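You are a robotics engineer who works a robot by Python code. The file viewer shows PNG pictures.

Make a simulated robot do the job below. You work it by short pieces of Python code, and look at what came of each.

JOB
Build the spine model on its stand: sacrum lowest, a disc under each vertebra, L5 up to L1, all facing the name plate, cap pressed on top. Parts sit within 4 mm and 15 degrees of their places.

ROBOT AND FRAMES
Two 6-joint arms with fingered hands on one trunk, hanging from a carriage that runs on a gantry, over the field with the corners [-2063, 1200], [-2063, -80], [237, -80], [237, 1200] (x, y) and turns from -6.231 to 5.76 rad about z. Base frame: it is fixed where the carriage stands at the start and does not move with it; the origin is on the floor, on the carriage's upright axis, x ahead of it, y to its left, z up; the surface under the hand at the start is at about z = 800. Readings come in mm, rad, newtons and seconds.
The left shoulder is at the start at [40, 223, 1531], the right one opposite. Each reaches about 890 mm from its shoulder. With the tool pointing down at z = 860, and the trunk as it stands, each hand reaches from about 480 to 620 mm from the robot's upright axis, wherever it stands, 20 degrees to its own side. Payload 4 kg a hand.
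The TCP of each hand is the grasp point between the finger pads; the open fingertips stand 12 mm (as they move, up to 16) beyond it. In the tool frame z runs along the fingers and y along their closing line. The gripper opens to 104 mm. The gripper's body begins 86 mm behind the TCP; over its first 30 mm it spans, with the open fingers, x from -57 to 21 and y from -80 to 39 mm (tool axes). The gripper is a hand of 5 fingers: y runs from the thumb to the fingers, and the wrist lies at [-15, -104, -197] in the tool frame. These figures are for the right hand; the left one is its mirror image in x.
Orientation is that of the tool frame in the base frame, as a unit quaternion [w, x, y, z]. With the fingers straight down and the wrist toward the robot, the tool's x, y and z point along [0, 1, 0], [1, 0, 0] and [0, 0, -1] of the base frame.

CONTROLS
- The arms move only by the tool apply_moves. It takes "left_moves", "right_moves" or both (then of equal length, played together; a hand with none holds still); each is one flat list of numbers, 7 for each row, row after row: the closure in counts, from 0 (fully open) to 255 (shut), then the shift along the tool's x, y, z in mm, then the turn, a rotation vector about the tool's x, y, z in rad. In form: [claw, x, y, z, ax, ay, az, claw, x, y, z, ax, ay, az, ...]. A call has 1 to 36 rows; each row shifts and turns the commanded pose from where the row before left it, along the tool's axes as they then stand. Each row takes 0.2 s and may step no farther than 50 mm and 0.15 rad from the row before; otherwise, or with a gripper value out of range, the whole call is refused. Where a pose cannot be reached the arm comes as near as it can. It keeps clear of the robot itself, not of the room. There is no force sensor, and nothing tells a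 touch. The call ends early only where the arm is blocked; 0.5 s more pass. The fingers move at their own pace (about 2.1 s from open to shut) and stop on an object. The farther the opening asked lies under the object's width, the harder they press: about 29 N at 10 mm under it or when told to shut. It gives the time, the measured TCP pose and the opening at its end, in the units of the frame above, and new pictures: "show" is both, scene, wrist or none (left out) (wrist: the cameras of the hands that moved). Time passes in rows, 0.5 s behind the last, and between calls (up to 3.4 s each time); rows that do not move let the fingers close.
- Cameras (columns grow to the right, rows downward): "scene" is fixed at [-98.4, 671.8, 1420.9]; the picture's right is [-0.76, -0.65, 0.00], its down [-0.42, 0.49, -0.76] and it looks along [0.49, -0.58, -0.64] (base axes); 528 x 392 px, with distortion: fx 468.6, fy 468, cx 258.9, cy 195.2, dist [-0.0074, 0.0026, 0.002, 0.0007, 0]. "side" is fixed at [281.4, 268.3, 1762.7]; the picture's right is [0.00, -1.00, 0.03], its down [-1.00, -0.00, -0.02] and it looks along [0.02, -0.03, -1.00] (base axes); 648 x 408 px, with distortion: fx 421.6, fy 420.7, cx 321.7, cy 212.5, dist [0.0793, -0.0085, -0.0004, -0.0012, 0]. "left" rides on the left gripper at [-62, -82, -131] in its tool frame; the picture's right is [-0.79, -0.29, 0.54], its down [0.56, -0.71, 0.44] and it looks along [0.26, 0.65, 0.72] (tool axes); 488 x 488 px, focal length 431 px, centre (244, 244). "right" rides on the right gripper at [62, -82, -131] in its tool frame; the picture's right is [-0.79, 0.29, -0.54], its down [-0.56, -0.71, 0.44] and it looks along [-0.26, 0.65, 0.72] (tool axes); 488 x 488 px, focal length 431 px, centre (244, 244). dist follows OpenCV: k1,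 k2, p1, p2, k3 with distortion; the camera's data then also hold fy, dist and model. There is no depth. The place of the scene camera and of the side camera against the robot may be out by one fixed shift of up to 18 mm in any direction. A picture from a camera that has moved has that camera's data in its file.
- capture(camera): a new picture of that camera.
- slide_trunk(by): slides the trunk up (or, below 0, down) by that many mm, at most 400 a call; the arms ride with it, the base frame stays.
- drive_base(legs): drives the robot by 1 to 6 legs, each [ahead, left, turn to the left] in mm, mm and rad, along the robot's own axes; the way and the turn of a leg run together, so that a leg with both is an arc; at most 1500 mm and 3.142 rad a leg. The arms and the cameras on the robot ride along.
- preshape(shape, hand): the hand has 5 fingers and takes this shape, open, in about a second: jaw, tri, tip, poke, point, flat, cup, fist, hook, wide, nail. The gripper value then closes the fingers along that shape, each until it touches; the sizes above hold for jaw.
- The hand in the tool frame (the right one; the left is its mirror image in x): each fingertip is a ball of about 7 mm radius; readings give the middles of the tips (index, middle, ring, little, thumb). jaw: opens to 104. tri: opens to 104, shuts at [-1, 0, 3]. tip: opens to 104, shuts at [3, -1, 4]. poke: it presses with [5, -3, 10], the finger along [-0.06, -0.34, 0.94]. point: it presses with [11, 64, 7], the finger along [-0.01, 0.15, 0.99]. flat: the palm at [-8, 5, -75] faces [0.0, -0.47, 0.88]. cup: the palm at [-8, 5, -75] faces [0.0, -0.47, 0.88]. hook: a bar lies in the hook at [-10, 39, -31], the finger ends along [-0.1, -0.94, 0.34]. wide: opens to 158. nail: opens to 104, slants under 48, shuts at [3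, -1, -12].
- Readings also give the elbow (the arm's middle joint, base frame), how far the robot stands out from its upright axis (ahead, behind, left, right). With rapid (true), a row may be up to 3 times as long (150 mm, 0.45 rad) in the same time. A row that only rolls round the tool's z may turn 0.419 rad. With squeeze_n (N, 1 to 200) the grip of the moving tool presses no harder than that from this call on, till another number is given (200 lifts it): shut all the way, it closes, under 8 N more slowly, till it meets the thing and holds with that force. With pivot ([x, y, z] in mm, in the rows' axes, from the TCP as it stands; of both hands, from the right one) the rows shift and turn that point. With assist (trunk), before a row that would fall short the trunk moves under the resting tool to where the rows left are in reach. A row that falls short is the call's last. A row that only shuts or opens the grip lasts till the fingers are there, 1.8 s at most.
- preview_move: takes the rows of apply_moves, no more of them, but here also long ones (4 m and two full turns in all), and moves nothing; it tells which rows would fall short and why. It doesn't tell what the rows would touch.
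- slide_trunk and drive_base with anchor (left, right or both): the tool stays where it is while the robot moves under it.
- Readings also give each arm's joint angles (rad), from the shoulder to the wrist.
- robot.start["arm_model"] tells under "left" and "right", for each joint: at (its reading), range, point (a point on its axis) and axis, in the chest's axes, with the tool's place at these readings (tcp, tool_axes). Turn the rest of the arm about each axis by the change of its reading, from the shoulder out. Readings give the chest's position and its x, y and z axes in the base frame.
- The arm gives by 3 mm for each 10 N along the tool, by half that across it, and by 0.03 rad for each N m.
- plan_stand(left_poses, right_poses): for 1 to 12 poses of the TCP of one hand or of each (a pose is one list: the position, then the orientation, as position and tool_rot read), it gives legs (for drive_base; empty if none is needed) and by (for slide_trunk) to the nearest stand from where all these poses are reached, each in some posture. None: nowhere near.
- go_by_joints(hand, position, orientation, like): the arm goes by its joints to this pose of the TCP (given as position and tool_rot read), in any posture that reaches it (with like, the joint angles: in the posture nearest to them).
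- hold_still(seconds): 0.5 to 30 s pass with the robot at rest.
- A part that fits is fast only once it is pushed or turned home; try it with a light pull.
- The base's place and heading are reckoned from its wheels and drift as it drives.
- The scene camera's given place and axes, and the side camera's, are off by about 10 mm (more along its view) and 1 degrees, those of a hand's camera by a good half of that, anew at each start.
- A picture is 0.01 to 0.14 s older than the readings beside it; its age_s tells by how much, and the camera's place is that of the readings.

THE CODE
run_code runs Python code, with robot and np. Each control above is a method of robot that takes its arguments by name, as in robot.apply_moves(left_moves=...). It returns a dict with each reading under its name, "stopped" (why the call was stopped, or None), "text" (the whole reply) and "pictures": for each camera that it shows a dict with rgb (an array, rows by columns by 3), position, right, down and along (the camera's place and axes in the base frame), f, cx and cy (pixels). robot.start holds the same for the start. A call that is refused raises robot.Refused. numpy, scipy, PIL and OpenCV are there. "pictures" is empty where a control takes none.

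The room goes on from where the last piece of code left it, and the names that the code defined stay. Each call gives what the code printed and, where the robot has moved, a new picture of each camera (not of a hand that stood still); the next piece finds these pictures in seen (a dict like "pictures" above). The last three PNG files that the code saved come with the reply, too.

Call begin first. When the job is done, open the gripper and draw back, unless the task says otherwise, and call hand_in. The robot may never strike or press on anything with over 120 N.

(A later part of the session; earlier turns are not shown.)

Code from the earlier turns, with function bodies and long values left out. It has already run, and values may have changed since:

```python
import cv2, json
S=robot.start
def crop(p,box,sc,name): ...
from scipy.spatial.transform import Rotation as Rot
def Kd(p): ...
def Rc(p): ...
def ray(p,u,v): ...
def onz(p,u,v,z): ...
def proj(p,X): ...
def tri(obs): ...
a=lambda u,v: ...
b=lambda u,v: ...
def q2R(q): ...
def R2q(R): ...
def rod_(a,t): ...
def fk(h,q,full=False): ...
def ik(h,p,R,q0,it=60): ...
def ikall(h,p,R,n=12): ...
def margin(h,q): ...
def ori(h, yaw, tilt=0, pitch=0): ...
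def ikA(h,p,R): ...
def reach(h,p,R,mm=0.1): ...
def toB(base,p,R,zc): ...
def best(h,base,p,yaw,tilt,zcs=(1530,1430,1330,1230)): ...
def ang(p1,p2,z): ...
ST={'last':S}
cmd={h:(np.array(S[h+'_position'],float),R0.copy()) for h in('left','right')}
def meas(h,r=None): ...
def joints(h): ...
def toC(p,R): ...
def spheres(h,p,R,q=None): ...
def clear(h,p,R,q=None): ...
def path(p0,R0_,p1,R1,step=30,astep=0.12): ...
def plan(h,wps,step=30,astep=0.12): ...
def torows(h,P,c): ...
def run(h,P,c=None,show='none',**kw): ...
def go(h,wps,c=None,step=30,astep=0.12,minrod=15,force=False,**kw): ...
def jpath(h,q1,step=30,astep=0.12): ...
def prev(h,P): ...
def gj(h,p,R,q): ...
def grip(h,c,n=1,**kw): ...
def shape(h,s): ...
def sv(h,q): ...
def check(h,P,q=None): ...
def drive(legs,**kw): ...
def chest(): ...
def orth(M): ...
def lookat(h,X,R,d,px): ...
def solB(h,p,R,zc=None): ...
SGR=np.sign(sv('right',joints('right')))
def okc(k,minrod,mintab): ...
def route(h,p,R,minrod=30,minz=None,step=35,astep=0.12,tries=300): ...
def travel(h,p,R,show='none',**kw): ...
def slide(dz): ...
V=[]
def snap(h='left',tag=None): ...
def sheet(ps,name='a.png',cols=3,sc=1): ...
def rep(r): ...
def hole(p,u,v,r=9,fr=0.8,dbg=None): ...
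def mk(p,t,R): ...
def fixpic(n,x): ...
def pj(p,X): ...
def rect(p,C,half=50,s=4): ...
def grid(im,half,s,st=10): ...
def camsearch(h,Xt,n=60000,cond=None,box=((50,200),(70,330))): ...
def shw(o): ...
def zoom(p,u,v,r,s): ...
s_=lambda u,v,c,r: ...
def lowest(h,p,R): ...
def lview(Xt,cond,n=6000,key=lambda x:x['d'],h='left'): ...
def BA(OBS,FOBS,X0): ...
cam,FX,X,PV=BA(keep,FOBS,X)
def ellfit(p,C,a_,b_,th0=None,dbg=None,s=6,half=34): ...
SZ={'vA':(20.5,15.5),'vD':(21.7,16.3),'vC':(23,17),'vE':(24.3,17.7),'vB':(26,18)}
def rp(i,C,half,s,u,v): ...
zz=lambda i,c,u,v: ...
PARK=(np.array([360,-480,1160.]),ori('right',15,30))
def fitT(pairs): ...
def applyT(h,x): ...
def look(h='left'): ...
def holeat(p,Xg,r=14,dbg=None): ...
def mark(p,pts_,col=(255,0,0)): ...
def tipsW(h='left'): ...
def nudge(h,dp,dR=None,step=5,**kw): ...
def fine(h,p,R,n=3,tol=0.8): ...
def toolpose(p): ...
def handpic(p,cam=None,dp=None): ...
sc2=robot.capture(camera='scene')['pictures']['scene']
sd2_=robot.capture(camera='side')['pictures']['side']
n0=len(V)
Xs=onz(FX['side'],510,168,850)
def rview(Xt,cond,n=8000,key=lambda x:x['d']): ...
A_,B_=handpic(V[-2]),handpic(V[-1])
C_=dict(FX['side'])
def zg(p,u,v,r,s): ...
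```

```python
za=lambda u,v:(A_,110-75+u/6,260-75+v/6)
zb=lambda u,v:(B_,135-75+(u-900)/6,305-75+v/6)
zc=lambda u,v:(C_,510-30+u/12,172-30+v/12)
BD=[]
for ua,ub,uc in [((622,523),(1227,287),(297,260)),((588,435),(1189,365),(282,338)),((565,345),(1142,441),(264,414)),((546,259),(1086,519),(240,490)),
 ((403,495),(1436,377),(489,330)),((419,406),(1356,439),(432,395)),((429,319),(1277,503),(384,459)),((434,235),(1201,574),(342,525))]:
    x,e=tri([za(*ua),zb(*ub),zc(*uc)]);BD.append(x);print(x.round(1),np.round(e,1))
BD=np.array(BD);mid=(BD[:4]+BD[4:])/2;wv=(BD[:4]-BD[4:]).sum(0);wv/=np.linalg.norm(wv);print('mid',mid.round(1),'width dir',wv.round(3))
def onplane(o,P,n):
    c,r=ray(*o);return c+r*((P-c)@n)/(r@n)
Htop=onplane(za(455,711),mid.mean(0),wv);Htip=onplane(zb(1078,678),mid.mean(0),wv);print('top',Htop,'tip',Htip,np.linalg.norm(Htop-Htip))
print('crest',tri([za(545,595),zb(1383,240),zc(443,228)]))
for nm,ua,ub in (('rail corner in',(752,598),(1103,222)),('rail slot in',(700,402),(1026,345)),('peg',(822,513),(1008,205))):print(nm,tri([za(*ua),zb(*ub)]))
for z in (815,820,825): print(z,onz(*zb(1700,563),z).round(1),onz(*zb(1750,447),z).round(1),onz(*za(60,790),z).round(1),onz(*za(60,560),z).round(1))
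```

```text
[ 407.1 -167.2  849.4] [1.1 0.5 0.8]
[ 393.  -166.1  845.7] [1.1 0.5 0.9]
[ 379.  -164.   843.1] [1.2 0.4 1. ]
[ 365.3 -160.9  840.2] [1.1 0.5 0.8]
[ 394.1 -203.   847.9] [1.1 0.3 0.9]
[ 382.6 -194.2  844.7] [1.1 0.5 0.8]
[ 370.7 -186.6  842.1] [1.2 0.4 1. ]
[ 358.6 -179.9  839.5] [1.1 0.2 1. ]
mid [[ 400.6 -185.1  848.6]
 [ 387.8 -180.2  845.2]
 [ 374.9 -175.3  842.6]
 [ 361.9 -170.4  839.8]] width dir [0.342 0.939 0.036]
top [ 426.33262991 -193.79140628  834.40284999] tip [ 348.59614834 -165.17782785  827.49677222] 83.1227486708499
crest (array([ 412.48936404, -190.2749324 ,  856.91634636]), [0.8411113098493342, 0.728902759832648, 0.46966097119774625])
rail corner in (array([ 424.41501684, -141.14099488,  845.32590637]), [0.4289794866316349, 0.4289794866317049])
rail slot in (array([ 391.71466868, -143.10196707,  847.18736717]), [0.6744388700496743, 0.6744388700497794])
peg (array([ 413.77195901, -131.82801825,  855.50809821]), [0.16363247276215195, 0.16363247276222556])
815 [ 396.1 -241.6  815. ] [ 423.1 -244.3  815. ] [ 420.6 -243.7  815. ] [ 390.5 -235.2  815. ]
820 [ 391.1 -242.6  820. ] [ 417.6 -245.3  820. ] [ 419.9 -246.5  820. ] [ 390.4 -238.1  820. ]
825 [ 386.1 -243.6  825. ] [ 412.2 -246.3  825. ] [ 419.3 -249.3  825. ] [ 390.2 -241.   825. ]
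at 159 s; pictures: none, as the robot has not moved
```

```python
def okB(h,base,p,w,tl,zc,pi=0):
    return [q for q in ikA(h,*toB(base,p,ori(h,w,tl,pi),zc)) if q[4]<0 and sv(h,q)*(1 if h=='left' else SGR)>0.08 and margin(h,q)>0.12 and (q[1]>-0.15 or q[0]>0.5)]
def yr(h,base,p,tl,zc):
    ws=[w for w in range(-180,181,10) if okB(h,base,p,w,tl,zc)];s='';
    if not ws:return '-'
    seg=[[ws[0],ws[0]]]
    for w in ws[1:]:
        if w-seg[-1][1]==10:seg[-1][1]=w
        else:seg.append([w,w])
    return str(seg)
for base in ((-108,-60,-16),(-108,-60,-38),(-108,-60,-50),(-30,-60,-45)):
  for zc in (1531,1430):
    print(base,zc)
    for nm,p in (('sacA',(387,-180,835)),('vE',(396,-24,815)),('d5',(267,-70,808)),('far',(600,60,815)),('near',(300,30,815)),('mid',(420,30,820))):
        print('   ',nm,[ (tl,yr('left',base,p,tl,zc)) for tl in (-30,0,30,60)])
```

```text
(-108, -60, -16) 1531
    sacA [(-30, '-'), (0, '-'), (30, '-'), (60, '-')]
    vE [(-30, '[[-120, -70], [-40, -40]]'), (0, '[[-80, -30]]'), (30, '[[-20, 10], [30, 50]]'), (60, '-')]
    d5 [(-30, '[[-150, -110]]'), (0, '[[-120, -90]]'), (30, '[[-70, -20]]'), (60, '[[10, 10]]')]
    far [(-30, '-'), (0, '-'), (30, '-'), (60, '-')]
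    near [(-30, '[[-150, -70], [-30, -30]]'), (0, '[[-140, -20]]'), (30, '[[-60, 10], [40, 50]]'), (60, '[[10, 20], [60, 60]]')]
    mid [(-30, '[[-110, -60], [-30, -10]]'), (0, '[[-70, 30]]'), (30, '[[-20, 10], [40, 60]]'), (60, '-')]
(-108, -60, -16) 1430
    sacA [(-30, '[[-160, -150]]'), (0, '[[-120, -110]]'), (30, '[[-70, -70]]'), (60, '[[-30, -10]]')]
    vE [(-30, '[[-160, -80]]'), (0, '[[-140, -40]]'), (30, '[[-70, 10]]'), (60, '[[-20, 20], [40, 60]]')]
    d5 [(-30, '[[-170, -120]]'), (0, '-'), (30, '[[-120, -30]]'), (60, '[[-60, 10]]')]
    far [(-30, '[[-70, -50]]'), (0, '-'), (30, '[[20, 20]]'), (60, '-')]
    near [(-30, '[[-170, -70]]'), (0, '[[-140, -30]]'), (30, '[[-180, -180], [-130, 10], [180, 180]]'), (60, '[[-50, 10], [40, 60]]')]
    mid [(-30, '[[-150, -60], [40, 40]]'), (0, '[[-130, 0], [100, 110]]'), (30, '[[-60, 40]]'), (60, '[[-20, 20], [50, 70]]')]
(-108, -60, -38) 1531
    sacA [(-30, '[[-150, -80]]'), (0, '[[-120, -20]]'), (30, '[[-60, -10], [20, 30]]'), (60, '[[0, 0], [30, 30]]')]
    vE [(-30, '[[-150, -70], [-40, 20]]'), (0, '[[-120, 90]]'), (30, '[[-50, -10], [30, 60]]'), (60, '[[40, 50]]')]
    d5 [(-30, '[[-170, -80], [-60, -50], [150, 150]]'), (0, '[[-180, -10], [160, 180]]'), (30, '[[-100, -10]]'), (60, '[[-10, -10], [30, 50]]')]
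    far [(-30, '-'), (0, '-'), (30, '-'), (60, '-')]
    near [(-30, '[[-160, -80], [-50, 90], [150, 150]]'), (0, '[[-180, 120], [170, 180]]'), (30, '[[-90, -10], [10, 10], [130, 150]]'), (60, '[[40, 80]]')]
    mid [(-30, '[[-140, -70], [-40, 30]]'), (0, '[[-110, 100]]'), (30, '[[-40, 0], [30, 70]]'), (60, '[[40, 50]]')]
(-108, -60, -38) 1430
    sacA [(-30, '[[-180, -90], [180, 180]]'), (0, '[[-180, -40], [90, 110], [180, 180]]'), (30, '[[-100, 0]]'), (60, '[[-50, 0], [20, 40]]')]
    vE [(-30, '[[-180, 110], [180, 180]]'), (0, '[[-170, 110]]'), (30, '[[-110, 80], [140, 160]]'), (60, '[[-40, 0], [20, 80]]')]
    d5 [(-30, '[[-180, -90], [170, 180]]'), (0, '[[-160, -40]]'), (30, '[[-130, 10]]'), (60, '[[-90, 0], [20, 50]]')]
    far [(-30, '[[-100, 10]]'), (0, '[[-60, 60]]'), (30, '[[-10, 90]]'), (60, '[[40, 80]]')]
    near [(-30, '[[-180, -20], [50, 60], [170, 180]]'), (0, '[[-160, 50], [70, 100]]'), (30, '[[-120, 0], [20, 60]]'), (60, '[[-70, -10], [20, 70]]')]
    mid [(-30, '[[-170, 100]]'), (0, '[[-170, 110]]'), (30, '[[-100, 100], [150, 160]]'), (60, '[[-30, 0], [30, 130]]')]
(-108, -60, -50) 1531
    sacA [(-30, '[[-170, -80], [-60, 0]]'), (0, '[[-140, 70]]'), (30, '[[-70, -20], [10, 50]]'), (60, '[[-10, -10], [20, 40]]')]
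    vE [(-30, '[[-150, -80], [-50, 40]]'), (0, '[[-150, 120]]'), (30, '[[-60, -30], [10, 10], [40, 50], [120, 120]]'), (60, '[[30, 60]]')]
    d5 [(-30, '[[-180, -90], [-70, -30], [50, 130], [180, 180]]'), (0, '[[-180, 20], [90, 100], [150, 180]]'), (30, '[[-130, -20], [0, 0], [140, 140]]'), (60, '[[-20, -20], [20, 50]]')]
    far [(-30, '-'), (0, '-'), (30, '-'), (60, '-')]
    near [(-30, '[[-160, -100], [-70, 140]]'), (0, '[[-180, -50], [-20, 110], [160, 180]]'), (30, '[[-180, -170], [-120, -30], [0, 10], [120, 180]]'), (60, '[[30, 90]]')]
    mid [(-30, '[[-140, -100], [-80, -80], [-50, 50]]'), (0, '[[-130, 120]]'), (30, '[[-40, -30], [10, 10], [50, 60]]'), (60, '[[30, 70]]')]
(-108, -60, -50) 1430
    sacA [(-30, '[[-180, -50], [30, 70], [170, 180]]'), (0, '[[-170, 20], [70, 90]]'), (30, '[[-120, 30], [130, 130]]'), (60, '[[-60, -20], [10, 30]]')]
    vE [(-30, '[[-180, 60], [180, 180]]'), (0, '[[-180, 90], [180, 180]]'), (30, '[[-150, -10], [10, 90]]'), (60, '[[-50, -20], [10, 130]]')]
    d5 [(-30, '[[-180, -60], [160, 180]]'), (0, '[[-180, -20], [180, 180]]'), (30, '[[-140, -20], [10, 30]]'), (60, '[[-100, -20], [10, 50]]')]
    far [(-30, '[[-110, 30]]'), (0, '[[-70, 80]]'), (30, '[[-20, 100]]'), (60, '[[30, 100]]')]
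    near [(-30, '[[-180, -90], [-60, 50], [170, 180]]'), (0, '[[-180, 90], [170, 180]]'), (30, '[[-140, -50], [-30, -30], [-10, -10], [10, 90]]'), (60, '[[-90, -40], [10, 80], [130, 130]]')]
    mid [(-30, '[[-170, 60]]'), (0, '[[-180, 100], [180, 180]]'), (30, '[[-150, -40], [-20, -20], [20, 90]]'), (60, '[[-30, -30], [10, 140]]')]
(-30, -60, -45) 1531
    sacA [(-30, '[[-180, -90], [180, 180]]'), (0, '[[-180, -40], [180, 180]]'), (30, '[[-90, -20], [10, 20]]'), (60, '[[-30, -10], [20, 40]]')]
    vE [(-30, '[[-160, -80], [-60, 70], [150, 150]]'), (0, '[[-180, 110], [160, 180]]'), (30, '[[-90, -20], [120, 130]]'), (60, '[[30, 70]]')]
    d5 [(-30, '[[-180, -90], [-70, -60], [100, 130], [180, 180]]'), (0, '[[-180, -50], [-20, -20], [150, 180]]'), (30, '[[-180, -20], [0, 0], [180, 180]]'), (60, '[[-40, -20], [30, 40]]')]
    far [(-30, '[[-90, -80], [-30, 0]]'), (0, '[[-50, 60]]'), (30, '-'), (60, '-')]
    near [(-30, '[[-170, -90], [-70, -20], [50, 140]]'), (0, '[[-180, -50], [-10, 30], [90, 110], [160, 180]]'), (30, '[[-180, -40], [0, 10], [150, 180]]'), (60, '[[30, 70]]')]
    mid [(-30, '[[-160, -80], [-50, 90]]'), (0, '[[-180, 120], [170, 180]]'), (30, '[[-80, -30], [10, 10], [130, 150]]'), (60, '[[30, 80]]')]
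(-30, -60, -45) 1430
    sacA [(-30, '[[-180, -100], [170, 180]]'), (0, '[[-160, -60]]'), (30, '[[-180, -180], [-140, -10], [170, 180]]'), (60, '[[-80, -10], [10, 30]]')]
    vE [(-30, '[[-180, -20], [30, 60], [170, 180]]'), (0, '[[-170, 90]]'), (30, '[[-130, 50]]'), (60, '[[-80, -20], [10, 70]]')]
    d5 [(-30, '[[-180, -100], [160, 180]]'), (0, '[[-170, -60]]'), (30, '[[-130, -20], [10, 10]]'), (60, '[[-110, -20], [20, 40]]')]
    far [(-30, '[[-140, 50]]'), (0, '[[-110, 120]]'), (30, '[[-50, 100]]'), (60, '[[30, 110]]')]
    near [(-30, '[[-180, -80], [-50, -40], [60, 60], [160, 180]]'), (0, '[[-180, 0], [180, 180]]'), (30, '[[-140, -10], [10, 40]]'), (60, '[[-110, -30], [20, 60]]')]
    mid [(-30, '[[-180, 60], [170, 180]]'), (0, '[[-170, 90]]'), (30, '[[-130, -10], [20, 100]]'), (60, '[[-60, -30], [10, 140]]')]
at 159 s; pictures: none, as the robot has not moved
```

```python
def cont(h,base,zc,poses,q):
    out=[]
    for (pa,Ra),(pb,Rb_) in zip(poses[:-1],poses[1:]):
        for p,R in path(np.array(pa,float),Ra,np.array(pb,float),Rb_,20,0.08):
            q,e=ik(h,*toB(base,p,R,zc),q);out.append((e,margin(h,q),abs(sv(h,q)),q[1],q[0]))
    o=np.array(out);return dict(err=o[:,0].max().round(3),margin=o[:,1].min().round(2),sv=o[:,2].min().round(2),q2=o[:,3].min().round(2))
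L=lambda w,t=0,p=0:ori('left',w,t,p)
for base in ((-108,-60,-50),(-70,-60,-50),(-70,-70,-56),(-40,-70,-56)):
  for zc in (1450,1400):
    s=okB('left',base,(420,30,900),0,0,zc)[0];h0=((420,30,900),L(0))
    print(base,zc)
    print('  vE',cont('left',base,zc,[h0,((396,-24,900),L(48)),((396,-24,815),L(48)),((396,-24,900),L(48)),((500,-20,900),L(-30)),((600,50,880),L(-90)),((600,50,815),L(-90))],s))
    print('  a ',cont('left',base,zc,[h0,((387,-180,920),L(-20)),((387,-180,830),L(-20)),((387,-180,920),L(-20)),((410,10,900),L(-80)),((410,10,820),L(-80))],s))
    for w in (0,20,40): print('  b ',w,cont('left',base,zc,[h0,((410,-25,900),L(w,-35)),((410,-25,815),L(w,-35)),((410,10,870),L(w,10)),((410,50,880),L(w,55))],s))
travel('right',*PARK,minrod=60)
travel('left',np.array([340,100,1080.]),L(-10),minrod=40)
```

```text
(-108, -60, -50) 1450
  vE {'err': np.float64(0.281), 'margin': np.float64(0.37), 'sv': np.float64(0.01), 'q2': np.float64(0.07)}
  a  {'err': np.float64(0.0), 'margin': np.float64(0.34), 'sv': np.float64(0.19), 'q2': np.float64(-0.06)}
  b  0 {'err': np.float64(1.648), 'margin': np.float64(0.0), 'sv': np.float64(0.05), 'q2': np.float64(0.03)}
  b  20 {'err': np.float64(1.1), 'margin': np.float64(0.0), 'sv': np.float64(0.13), 'q2': np.float64(0.04)}
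  b  40 {'err': np.float64(0.569), 'margin': np.float64(0.0), 'sv': np.float64(0.22), 'q2': np.float64(0.08)}
(-108, -60, -50) 1400
  vE {'err': np.float64(0.0), 'margin': np.float64(0.25), 'sv': np.float64(0.09), 'q2': np.float64(0.09)}
  a  {'err': np.float64(0.0), 'margin': np.float64(0.15), 'sv': np.float64(0.05), 'q2': np.float64(-0.08)}
  b  0 {'err': np.float64(1.451), 'margin': np.float64(0.0), 'sv': np.float64(0.08), 'q2': np.float64(0.03)}
  b  20 {'err': np.float64(0.907), 'margin': np.float64(0.0), 'sv': np.float64(0.16), 'q2': np.float64(0.05)}
  b  40 {'err': np.float64(0.386), 'margin': np.float64(0.0), 'sv': np.float64(0.24), 'q2': np.float64(0.09)}
(-70, -60, -50) 1450
  vE {'err': np.float64(0.0), 'margin': np.float64(0.41), 'sv': np.float64(0.08), 'q2': np.float64(0.0)}
  a  {'err': np.float64(0.0), 'margin': np.float64(0.23), 'sv': np.float64(0.2), 'q2': np.float64(-0.17)}
  b  0 {'err': np.float64(1.535), 'margin': np.float64(0.0), 'sv': np.float64(0.07), 'q2': np.float64(-0.05)}
  b  20 {'err': np.float64(1.047), 'margin': np.float64(0.0), 'sv': np.float64(0.14), 'q2': np.float64(-0.02)}
  b  40 {'err': np.float64(0.59), 'margin': np.float64(0.0), 'sv': np.float64(0.22), 'q2': np.float64(0.02)}
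(-70, -60, -50) 1400
  vE {'err': np.float64(0.0), 'margin': np.float64(0.28), 'sv': np.float64(0.15), 'q2': np.float64(0.0)}
  a  {'err': np.float64(0.0), 'margin': np.float64(0.09), 'sv': np.float64(0.04), 'q2': np.float64(-0.21)}
  b  0 {'err': np.float64(1.346), 'margin': np.float64(0.0), 'sv': np.float64(0.09), 'q2': np.float64(-0.06)}
  b  20 {'err': np.float64(0.865), 'margin': np.float64(0.0), 'sv': np.float64(0.16), 'q2': np.float64(-0.02)}
  b  40 {'err': np.float64(0.411), 'margin': np.float64(0.0), 'sv': np.float64(0.24), 'q2': np.float64(0.03)}
(-70, -70, -56) 1450
  vE {'err': np.float64(0.0), 'margin': np.float64(0.35), 'sv': np.float64(0.09), 'q2': np.float64(0.09)}
  a  {'err': np.float64(0.0), 'margin': np.float64(0.11), 'sv': np.float64(0.09), 'q2': np.float64(-0.05)}
  b  0 {'err': np.float64(1.5), 'margin': np.float64(0.0), 'sv': np.float64(0.11), 'q2': np.float64(0.04)}
  b  20 {'err': np.float64(1.112), 'margin': np.float64(0.0), 'sv': np.float64(0.17), 'q2': np.float64(0.06)}
  b  40 {'err': np.float64(0.711), 'margin': np.float64(0.0), 'sv': np.float64(0.25), 'q2': np.float64(0.11)}
(-70, -70, -56) 1400
  vE {'err': np.float64(1.568), 'margin': np.float64(0.0), 'sv': np.float64(0.0), 'q2': np.float64(0.11)}
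  a  {'err': np.float64(0.154), 'margin': np.float64(0.0), 'sv': np.float64(0.0), 'q2': np.float64(-0.06)}
  b  0 {'err': np.float64(1.33), 'margin': np.float64(0.0), 'sv': np.float64(0.14), 'q2': np.float64(0.05)}
  b  20 {'err': np.float64(0.973), 'margin': np.float64(0.0), 'sv': np.float64(0.2), 'q2': np.float64(0.07)}
  b  40 {'err': np.float64(0.571), 'margin': np.float64(0.0), 'sv': np.float64(0.23), 'q2': np.float64(0.13)}
(-40, -70, -56) 1450
  vE {'err': np.float64(0.0), 'margin': np.float64(0.31), 'sv': np.float64(0.07), 'q2': np.float64(0.02)}
  a  {'err': np.float64(0.0), 'margin': np.float64(0.08), 'sv': np.float64(0.11), 'q2': np.float64(-0.15)}
  b  0 {'err': np.float64(1.439), 'margin': np.float64(0.0), 'sv': np.float64(0.11), 'q2': np.float64(-0.03)}
  b  20 {'err': np.float64(1.085), 'margin': np.float64(0.0), 'sv': np.float64(0.18), 'q2': np.float64(0.01)}
  b  40 {'err': np.float64(0.725), 'margin': np.float64(0.0), 'sv': np.float64(0.25), 'q2': np.float64(0.06)}
(-40, -70, -56) 1400
  vE {'err': np.float64(1.514), 'margin': np.float64(0.0), 'sv': np.float64(0.0), 'q2': np.float64(0.03)}
  a  {'err': np.float64(1.256), 'margin': np.float64(0.0), 'sv': np.float64(0.01), 'q2': np.float64(-0.19)}
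  b  0 {'err': np.float64(1.251), 'margin': np.float64(0.0), 'sv': np.float64(0.14), 'q2': np.float64(-0.03)}
  b  20 {'err': np.float64(0.948), 'margin': np.float64(0.0), 'sv': np.float64(0.2), 'q2': np.float64(0.01)}
  b  40 {'err': np.float64(0.586), 'margin': np.float64(0.0), 'sv': np.float64(0.26), 'q2': np.float64(0.08)}
right at [ 360.2 -481.9 1159.9] err [ 0.2 -1.9 -0.1] [ 3.  3. -3.] open 98.3 t 161.7
left at [ 340.3   99.8 1081.9] err [ 0.3 -0.2  1.9] [ 0.  0. -2.] open 98.6 t 163.1
at 163 s; pictures: scene, right, left, side
```

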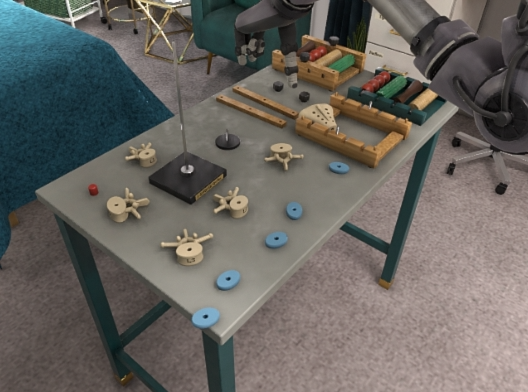

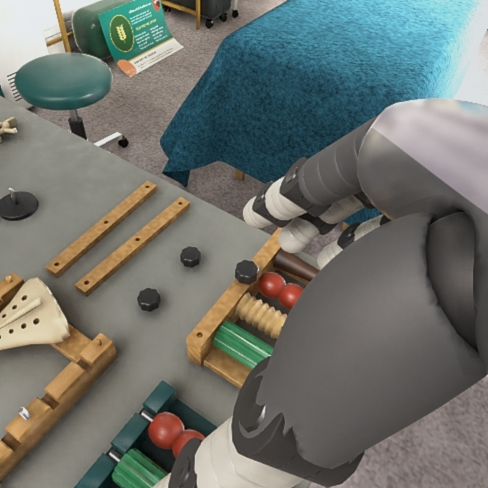

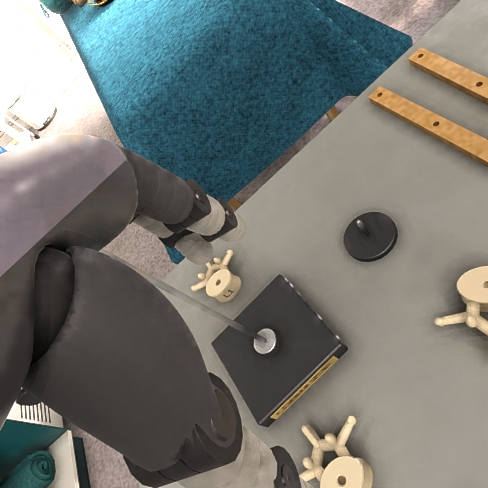

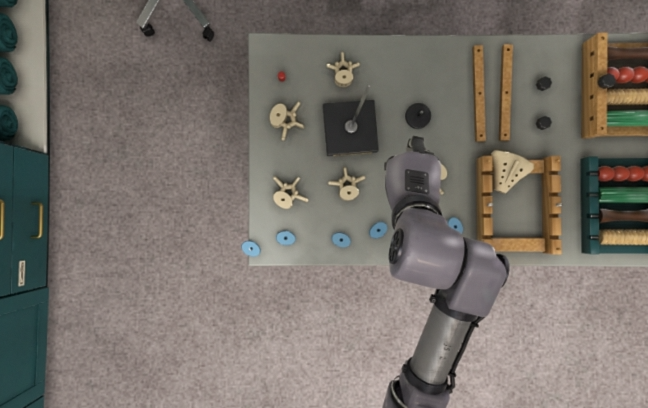

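```python
base=(-108,-60,-50);zc=1420
s=okB('left',base,(420,30,900),0,0,zc)[0];print(s)
for w in (0,40):
    q,e=ik('left',*toB(base,(410,0,850),L(w,0),zc),s)
    q0_=q
    for rg in (range(0,-50,-10),range(0,80,10)):
        q=q0_
        for tl in rg:
            q,e=ik('left',*toB(base,(410,0,850),L(w,tl),zc),q);print(w,tl,q.round(2),round(e,3),round(sv('left',q),2))
```

```text
[-0.6532033   0.53806735  2.0113499  -0.21841991 -1.08145766  1.34985565]
0 0 [-0.52  0.32  1.83 -0.34 -0.99  1.23] 0.0 0.4
0 -10 [-0.43  0.24  1.79 -0.45 -1.15  1.08] 0.0 0.42
0 -20 [-0.34  0.16  1.72 -0.59 -1.26  0.97] 0.0 0.43
0 -30 [-0.26  0.1   1.61 -0.73 -1.34  0.9 ] 0.0 0.44
0 -40 [-0.19  0.05  1.48 -0.88 -1.4   0.85] 0.0 0.45
0 0 [-0.52  0.32  1.83 -0.34 -0.99  1.23] 0.0 0.4
0 10 [-0.6   0.4   1.83 -0.28 -0.8   1.39] 0.0 0.35
0 20 [-0.67  0.47  1.78 -0.3  -0.57  1.61] 0.0 0.26
0 30 [-0.71  0.52  1.67 -0.51 -0.29  1.99] 0.0 0.1
0 40 [-0.71  0.49  1.56 -0.44 -0.09  1.99] 0.164 0.01
0 50 [-0.72  0.47  1.69  0.59  0.03  1.03] 0.198 0.04
0 60 [-0.66  0.47  1.47  0.39  0.34  1.33] 0.0 -0.11
0 70 [-0.57  0.42  1.24  0.17  0.62  1.61] 0.0 -0.22
40 0 [-0.31  0.18  1.73 -0.48 -1.46  1.69] 0.0 0.45
40 -10 [-0.21  0.17  1.64 -0.48 -1.61  1.56] 0.0 0.46
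40 -20 [-0.11  0.15  1.53 -0.51 -1.73  1.44] 0.0 0.47
40 -30 [-0.    0.14  1.38 -0.54 -1.81  1.35] 0.0 0.45
40 -40 [ 0.1   0.12  1.19 -0.59 -1.88  1.27] 0.0 0.4
40 0 [-0.31  0.18  1.73 -0.48 -1.46  1.69] 0.0 0.45
40 10 [-0.41  0.19  1.77 -0.5  -1.29  1.84] 0.0 0.43
40 20 [-0.5   0.2   1.77 -0.57 -1.09  2.04] 0.0 0.39
40 30 [-0.57  0.22  1.73 -0.71 -0.89  2.29] 0.0 0.32
40 40 [-0.62  0.24  1.64 -0.94 -0.72  2.65] 0.0 0.25
40 50 [-0.64  0.28  1.52 -1.28 -0.63  3.  ] 0.129 0.22
40 60 [-0.64  0.33  1.4  -1.63 -0.64  3.  ] 0.624 0.24
40 70 [-0.62  0.36  1.28 -1.89 -0.74  3.  ] 1.017 0.28
at 163 s; pictures: none, as the robot has not moved
```

```python
for base,zc in (((-108,-60,-50),1420),((-108,-60,-40),1420),((-108,-60,-50),1350)):
  s=okB('left',base,(420,30,900),0,0,zc)[0];h0=((420,30,900),L(0));print(base,zc)
  for w in (-80,-60,-45,-30,-15):
    for t0 in (-35,-50):
      print('  b ',w,t0,{k:float(v) for k,v in cont('left',base,zc,[h0,((410,0,900),L(w,0)),((410,0,900),L(w,t0)),((410,0,815),L(w,t0)),((410,10,870),L(w,t0+45)),((420,40,880),L(w,t0+90)),((420,40,950),L(w,t0+90))],s).items()})
```

```text
(-108, -60, -50) 1420
  b  -80 -35 {'err': 0.0, 'margin': 0.29, 'sv': 0.08, 'q2': 0.37}
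  b  -80 -50 {'err': 0.0, 'margin': 0.32, 'sv': 0.04, 'q2': 0.4}
  b  -60 -35 {'err': 0.0, 'margin': 0.27, 'sv': 0.12, 'q2': 0.27}
  b  -60 -50 {'err': 0.012, 'margin': 0.0, 'sv': 0.1, 'q2': 0.23}
  b  -45 -35 {'err': 0.162, 'margin': 0.0, 'sv': 0.06, 'q2': 0.19}
  b  -45 -50 {'err': 0.938, 'margin': 0.0, 'sv': 0.03, 'q2': 0.12}
  b  -30 -35 {'err': 0.341, 'margin': 0.08, 'sv': 0.0, 'q2': 0.12}
  b  -30 -50 {'err': 0.646, 'margin': 0.0, 'sv': 0.02, 'q2': 0.05}
  b  -15 -35 {'err': 0.104, 'margin': 0.02, 'sv': 0.0, 'q2': 0.08}
  b  -15 -50 {'err': 0.501, 'margin': 0.05, 'sv': 0.0, 'q2': 0.02}
(-108, -60, -40) 1420
  b  -80 -35 {'err': 0.058, 'margin': 0.19, 'sv': 0.03, 'q2': 0.26}
  b  -80 -50 {'err': 0.116, 'margin': 0.14, 'sv': 0.0, 'q2': 0.14}
  b  -60 -35 {'err': 0.0, 'margin': 0.49, 'sv': 0.18, 'q2': 0.12}
  b  -60 -50 {'err': 0.0, 'margin': 0.47, 'sv': 0.11, 'q2': 0.07}
  b  -45 -35 {'err': 0.0, 'margin': 0.45, 'sv': 0.21, 'q2': 0.05}
  b  -45 -50 {'err': 0.0, 'margin': 0.38, 'sv': 0.16, 'q2': -0.03}
  b  -30 -35 {'err': 0.0, 'margin': 0.18, 'sv': 0.15, 'q2': -0.03}
  b  -30 -50 {'err': 0.0, 'margin': 0.31, 'sv': 0.04, 'q2': -0.09}
  b  -15 -35 {'err': 0.417, 'margin': 0.0, 'sv': 0.06, 'q2': -0.07}
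  b  -15 -50 {'err': 0.0, 'margin': 0.28, 'sv': 0.06, 'q2': -0.12}
(-108, -60, -50) 1350
  b  -80 -35 {'err': 2.039, 'margin': 0.0, 'sv': 0.0, 'q2': 0.92}
  b  -80 -50 {'err': 1.711, 'margin': 0.0, 'sv': 0.0, 'q2': 0.92}
  b  -60 -35 {'err': 1.104, 'margin': 0.0, 'sv': 0.0, 'q2': 0.33}
  b  -60 -50 {'err': 0.297, 'margin': 0.0, 'sv': 0.0, 'q2': 0.23}
  b  -45 -35 {'err': 1.163, 'margin': 0.0, 'sv': 0.0, 'q2': 0.9}
  b  -45 -50 {'err': 0.349, 'margin': 0.0, 'sv': 0.0, 'q2': 0.12}
  b  -30 -35 {'err': 0.92, 'margin': 0.0, 'sv': 0.0, 'q2': 0.14}
  b  -30 -50 {'err': 0.484, 'margin': 0.0, 'sv': 0.0, 'q2': 0.04}
  b  -15 -35 {'err': 1.27, 'margin': 0.0, 'sv': 0.02, 'q2': 0.09}
  b  -15 -50 {'err': 1.132, 'margin': 0.0, 'sv': 0.0, 'q2': 0.01}
at 163 s; pictures: none, as the robot has not moved
```

```python
def basepose():
    c,Rb=chest();return c[0],c[1],np.degrees(np.arctan2(Rb[1,0],Rb[0,0]))
def driveto(x,y,hd):
    bx,by,h0=basepose();d=Rot.from_euler('z',-h0,degrees=True).apply([x-bx,y-by,0]);legs=[]
    if np.hypot(d[0],d[1])>4: legs.append([float(d[0]),float(d[1]),0.])
    if abs(hd-h0)>0.5: legs.append([0.,0.,float(np.radians(hd-h0))])
    r=drive(legs);print(np.round(basepose(),1));return r
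driveto(-80,-60,-50)
slide(1430-chest()[0][2])
print(meas('left'),meas('right'),joints('left'))
```

```text
[-83.1, -60.4, -0.888] [-80.7, -61.1, 1530.8] None
[-80.7 -61.1 -51. ]
trunk [-81.2, -61.2, 1431.6] [-0.6  0.2  0.7] None
(array([ 379.5, -186.8,  980.9]), array([[ 0.7099063 ,  0.70429572, -0.0007614 ],
       [ 0.70429572, -0.70990431,  0.00184855],
       [ 0.0007614 , -0.00184855, -0.999998  ]])) (array([  59.1, -676. , 1060.4]), array([[ 0.30207396,  0.93734125,  0.17361653],
       [ 0.81039579, -0.34840903,  0.47103058],
       [ 0.50200596, -0.00158797, -0.8648627 ]])) [-0.243 -0.017  2.19  -0.075 -1.306  0.086]
at 167 s; pictures: scene, right, left, side
```

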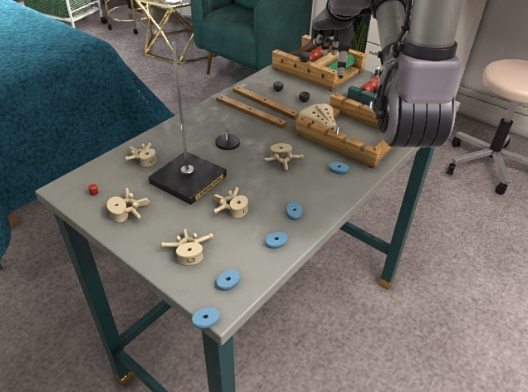

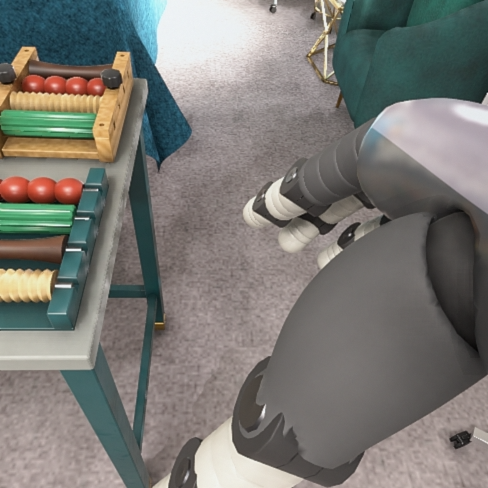

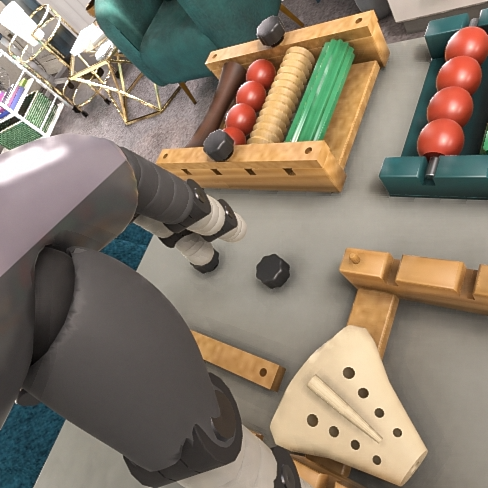

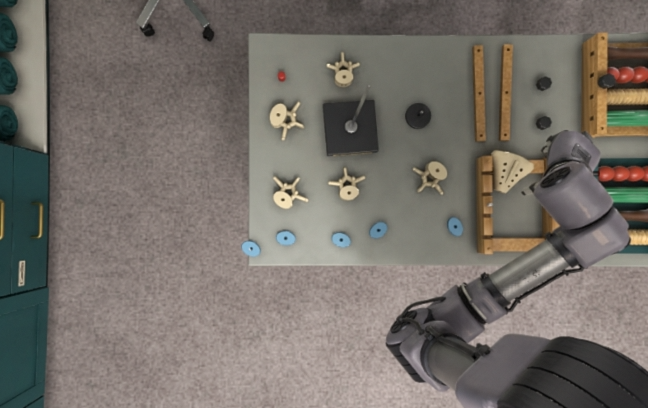

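```python
def center(Xg,off,R,n=3,tol=0.7,r=14,zt=0.8):
    # bring the TCP to hole+off, using the picture
    for i in range(n+1):
        p=look();H,u=holeat(p,Xg,r=r);t,Rt=toolpose(p);e=H+off-t;er=Rot.from_matrix(R@Rt.T)
        print('  hole',H.round(1),'e',e.round(1),'rot',(er.as_rotvec()*1000).round())
        if i==n or (np.hypot(e[0],e[1])<tol and abs(e[2])<zt):break
        v=ST['verb'];ST['verb']=False;nudge('left',e*0.8,er.as_matrix() if er.magnitude()>0.012 else None);ST['verb']=v
    return p,H
Rv=L(48.2)
travel('left',X['vE']+[0,0,60],Rv,minrod=40,minz=880)
grip('left',50)
p,H=center(X['vE'],np.array([0,0,60]),Rv,n=0)
X['vE']=H
print(ellfit(p,np.r_[H[:2],826],*SZ['vE'],48))
go('left',[(H+[0,0,15],Rv)],step=15)
p,H=center(H,np.array([0,0,15]),Rv,n=1,tol=1.2,zt=2)
sheet([mark(p,[H,*tipsW()[[0,1,4]]])],sc=2)
```

```text
left at [396.9 -23.6 885.9] err [0.7 0.7 0.6] [ 1. -3.  4.] open 98.6 t 170.7
left at [396.9 -23.8 885.9] err [0.7 0.5 0.6] [ 1. -3.  1.] open 84.6 t 171.8
  hole [396.7 -24.5 825.3] e [-0.1 -0.4 -0.1] rot [-3.  5. -2.]
[397.0539639  -25.05022697  50.52375393  49.86735708  35.01867327]
left at [396.7 -25.3 837.9] err [-0.  -0.8 -2.4] [-5.  4. -1.] open 86.0 t 173.1
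  hole [396.6 -24.5 825.3] e [0.1 0.4 2.3] rot [ 2. -2. -0.]
  hole [396.1 -24.  825.3] e [ 0.4 -0.8 -0.4] rot [ 0. -3. -1.]
at 174 s; pictures: scene, left, side, a.png
```

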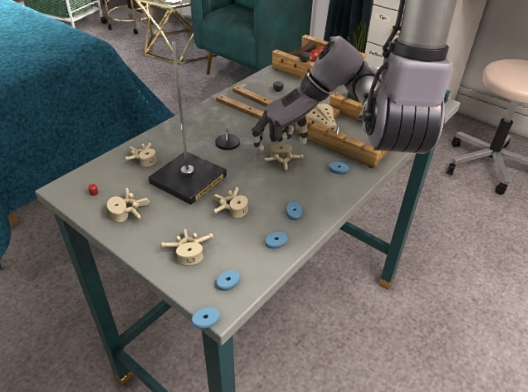

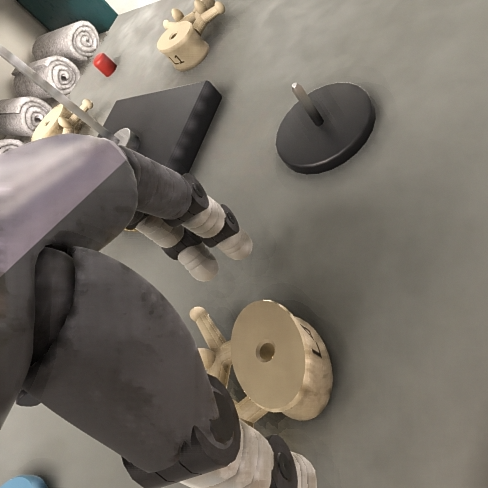

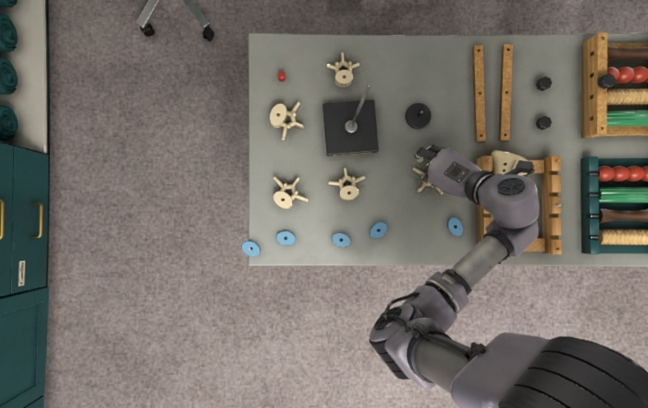

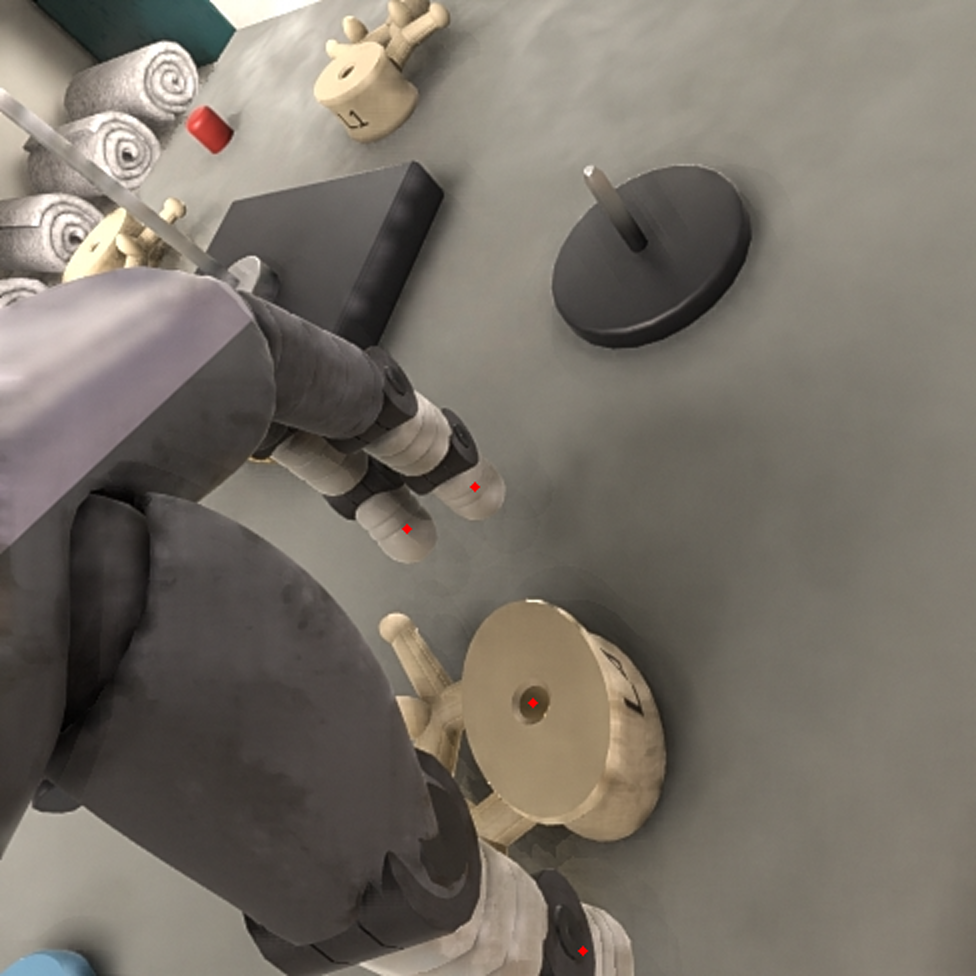

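```python
nudge('left',(0,0,-23.5),step=8)
p,H=center(H,np.array([0,0,-8.3]),Rv,n=2,tol=1.0,zt=1.2)
def holepx(p,u): 
    x=hole(p,*u,r=16);return np.array(hole(p,*x,r=16))
u0=pj(p,H)
r=grip('left',255,n=2,squeeze_n=6);print(r['left_fingertips'])
pa=look();u1=holepx(pa,u0)
nudge('left',(0,0,8),step=3);pb=look();u2=holepx(pb,u1)
ST['last']=robot.hold_still(seconds=4);pc=look();u3=holepx(pc,u2)
print(u0,u1,u2,u3,ST['last']['left_opening'])
sheet([zoom(q,255,335,110,3) for q in (p,pa,pc)])
```

```text
left at [396.2 -23.  817.9] err [-0.6  1.2 -0.7] [-4.  1. -1.] open 86.0 t 174.6
  hole [396.3 -24.3 825.3] e [ 0.6 -0.8 -1.2] rot [ 2. -3.  0.]
  hole [396.7 -24.3 825.3] e [ 0.4  0.8 -1.1] rot [-0. -4. -1.]
left at [396.3 -25.4 817.7] err [-1.  -0.5  0. ] [-5.  4. -1.] open 43.8 t 177.7
[[-8.6, 24.8, 3.7], [9.4, 25.1, 3.0], [26.3, -7.0, -56.7], [42.4, -10.2, -61.8], [0.5, -34.5, 3.0]]
left at [395.3 -25.6 826.1] err [-2.  -0.7  0.4] [-5.  4. -1.] open 40.6 t 178.8
[231.68522076 334.56969769] [232.15675116 348.24835094] [233.41241495 347.65948086] [233.18687632 347.47275994] 40.6
at 183 s; pictures: scene, left, side, a.png
```

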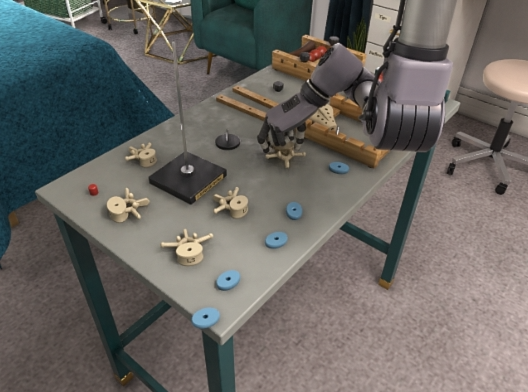

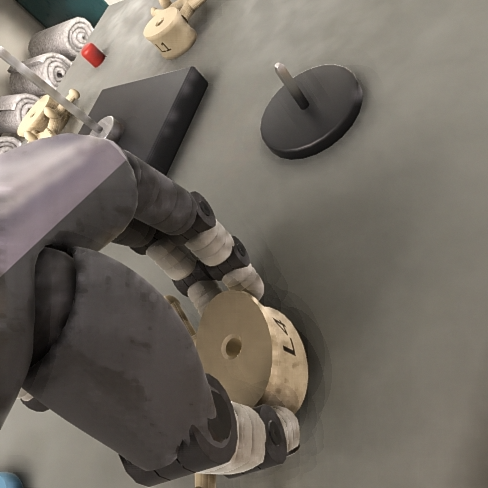

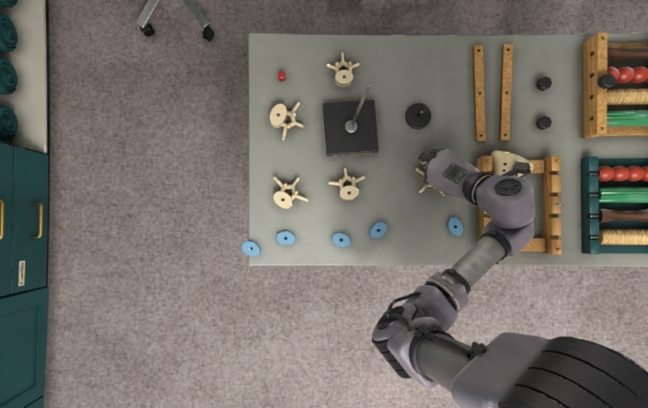

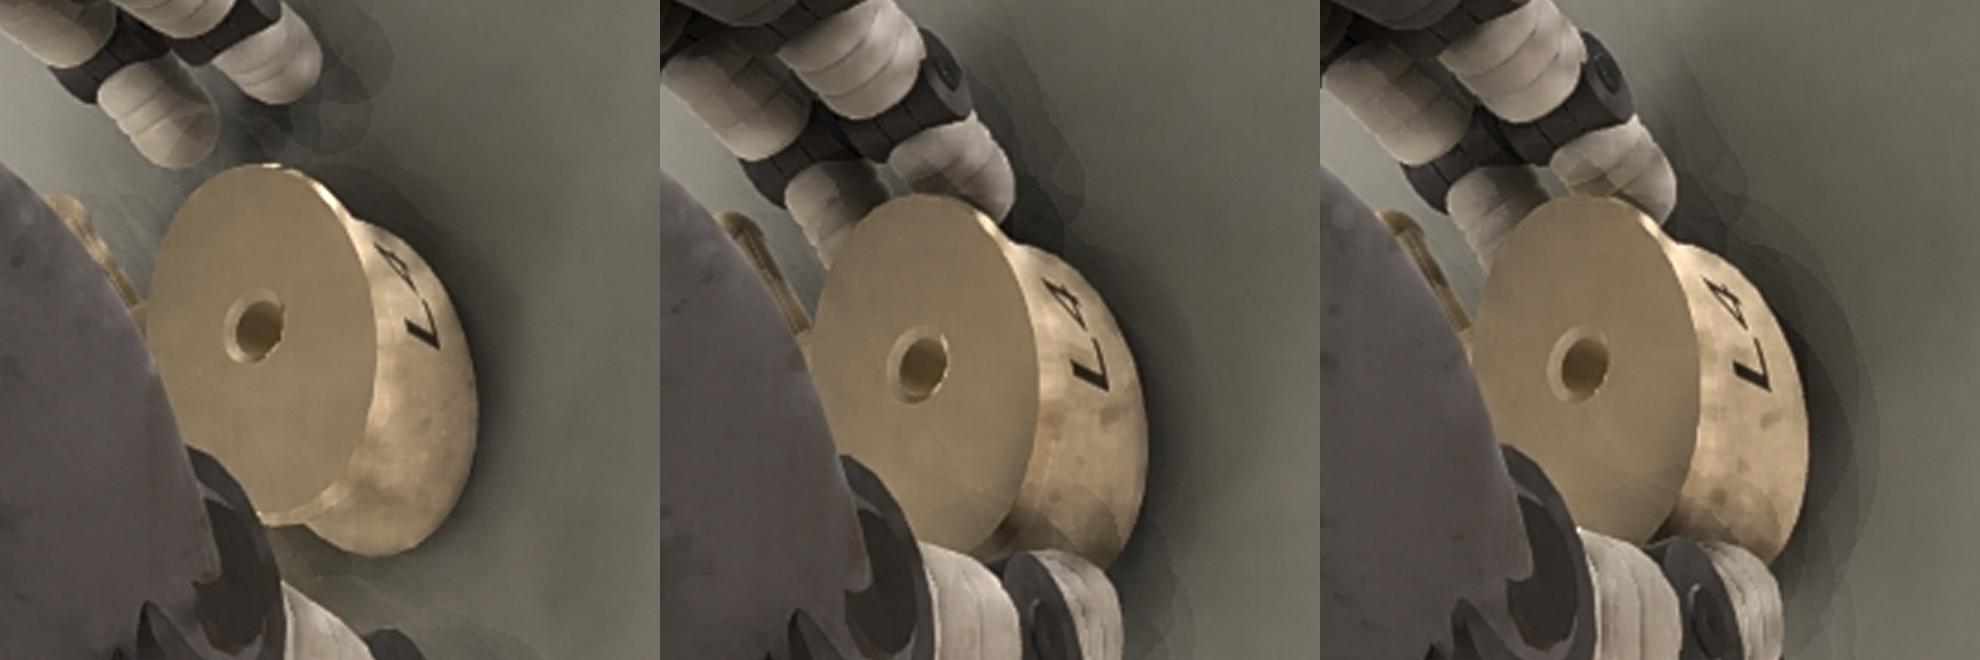

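```python
p0_,R_=cmd['left']
for tgt,w in (((600,40),-90),((600,30),-100),((610,0),-90),((600,-40),-90),((610,30),-80)):
    wp=[(p0_+[0,0,50],R_),((500,-40,880),L(-30)),((*tgt,875),L(w)),((*tgt,818),L(w))]
    print(tgt,w,check('left',plan('left',wp,20,0.08)))
```

```text
(600, 40) -90 {'err': 0.0001, 'margin': 0.41, 'rod': -7, 'fing': 113, 'tab': 82, 'dq': 0.2, 'sv': 0.124, 'q': array([ 0.15,  0.79,  0.76,  1.59, -1.07, -1.61])}
(600, 30) -100 {'err': 0.0001, 'margin': 0.38, 'rod': 5, 'fing': 121, 'tab': 82, 'dq': 0.34, 'sv': 0.011, 'q': array([ 0.42,  0.74,  0.41,  1.46, -1.23, -1.91])}
(610, 0) -90 {'err': 0.0001, 'margin': 0.41, 'rod': 17, 'fing': 140, 'tab': 82, 'dq': 0.18, 'sv': 0.11, 'q': array([ 0.26,  0.73,  0.71,  1.48, -1.08, -1.58])}
(600, -40) -90 {'err': 0.0, 'margin': 0.41, 'rod': 39, 'fing': 162, 'tab': 82, 'dq': 0.16, 'sv': 0.16, 'q': array([ 0.22,  0.68,  0.85,  1.39, -1.04, -1.44])}
(610, 30) -80 {'err': 0.0001, 'margin': 0.41, 'rod': -6, 'fing': 122, 'tab': 82, 'dq': 0.22, 'sv': 0.155, 'q': array([ 0.08,  0.79,  0.86,  1.57, -0.93, -1.39])}
at 183 s; pictures: none, as the robot has not moved
```

```python
wp=[(p0_+[0,0,45],R_),((500,-55,872),L(-30)),((603,-45,868),L(-90)),((603,-45,830),L(-90))]
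P=plan('left',wp,12,0.07);print(len(P),check('left',P),prev('left',P))
run('left',P,squeeze_n=7)
pd=look();print(holepx(pd,u3))
sheet([pd],sc=2)
```

```text
43 {'err': 0.0, 'margin': 0.42, 'rod': 44, 'fing': 163, 'tab': 94, 'dq': 0.15, 'sv': 0.179, 'q': array([ 0.2 ,  0.69,  0.92,  1.38, -1.05, -1.38])} every row is in reach
left at [602.1 -45.4 830.6] err [-0.9 -0.4  0.6] [ 0. -2. -2.] open 40.5 t 192.3
[233.56090507 347.11593278]
at 192 s; pictures: scene, left, side, a.png
```

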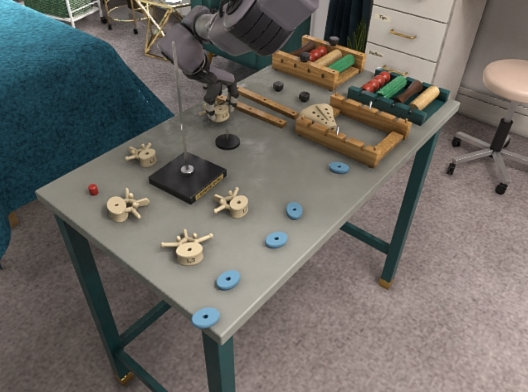

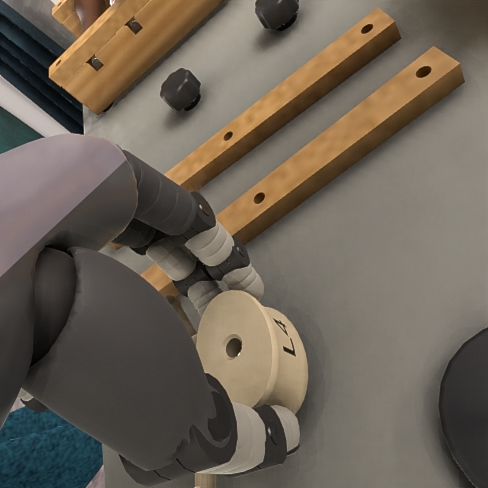

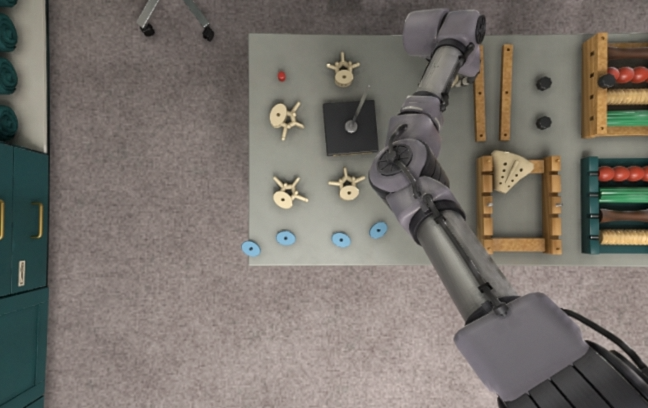

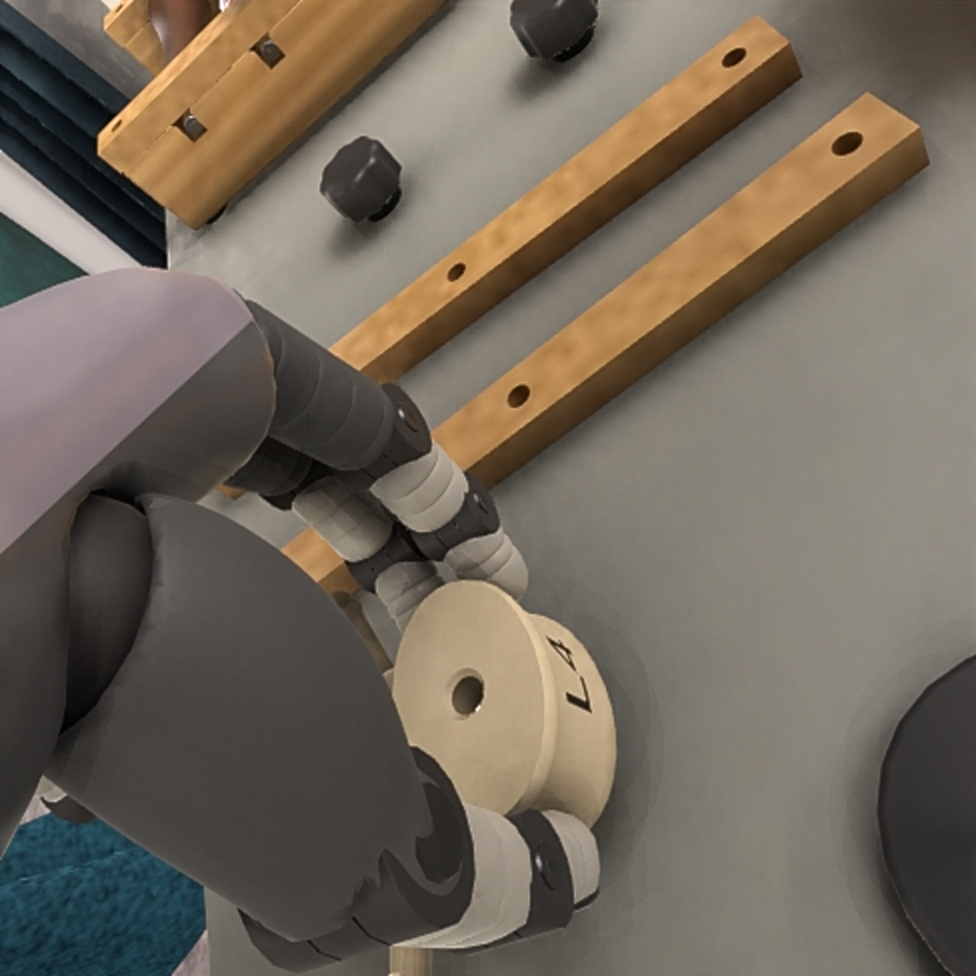

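```python
nudge('left',(0,0,-12.7),step=3)
grip('left',80)
pe=look();print(holepx(pe,u3));X['vE']=onz(pe,*holepx(pe,u3),825.4);print(X['vE'],ellfit(pe,np.r_[X['vE'][:2],826],*SZ['vE'],90))
nudge('left',(0,0,50),step=10)
go('left',[((500,-60,900),L(-40)),((400,-160,930),L(-20))],step=25,astep=0.1,c=0)
pf=look();sheet([pe,mark(pf,[Htop,Htip,*BD])],sc=2)
```

```text
left at [602.  -46.6 817.7] err [-1.  -1.6  0.4] [ 0. -2. -2.] open 40.5 t 193.6
left at [602.  -46.5 817.6] err [-1.  -1.5  0.3] [ 0. -2. -2.] open 72.7 t 195.2
[234.09870211 346.04057592]
[602.63627961 -41.78784433 825.4       ] [601.95670487 -41.68467047  94.59050631  48.69365811  34.29345961]
left at [602.5 -45.2 867.1] err [-0.5 -0.2 -0.2] [ 0. -2. -2.] open 72.7 t 196.7
left at [ 399.4 -158.   931. ] err [-0.6  2.   1. ] [ 2.  1. -1.] open 97.3 t 200.3
at 200 s; pictures: scene, left, side, a.png
```

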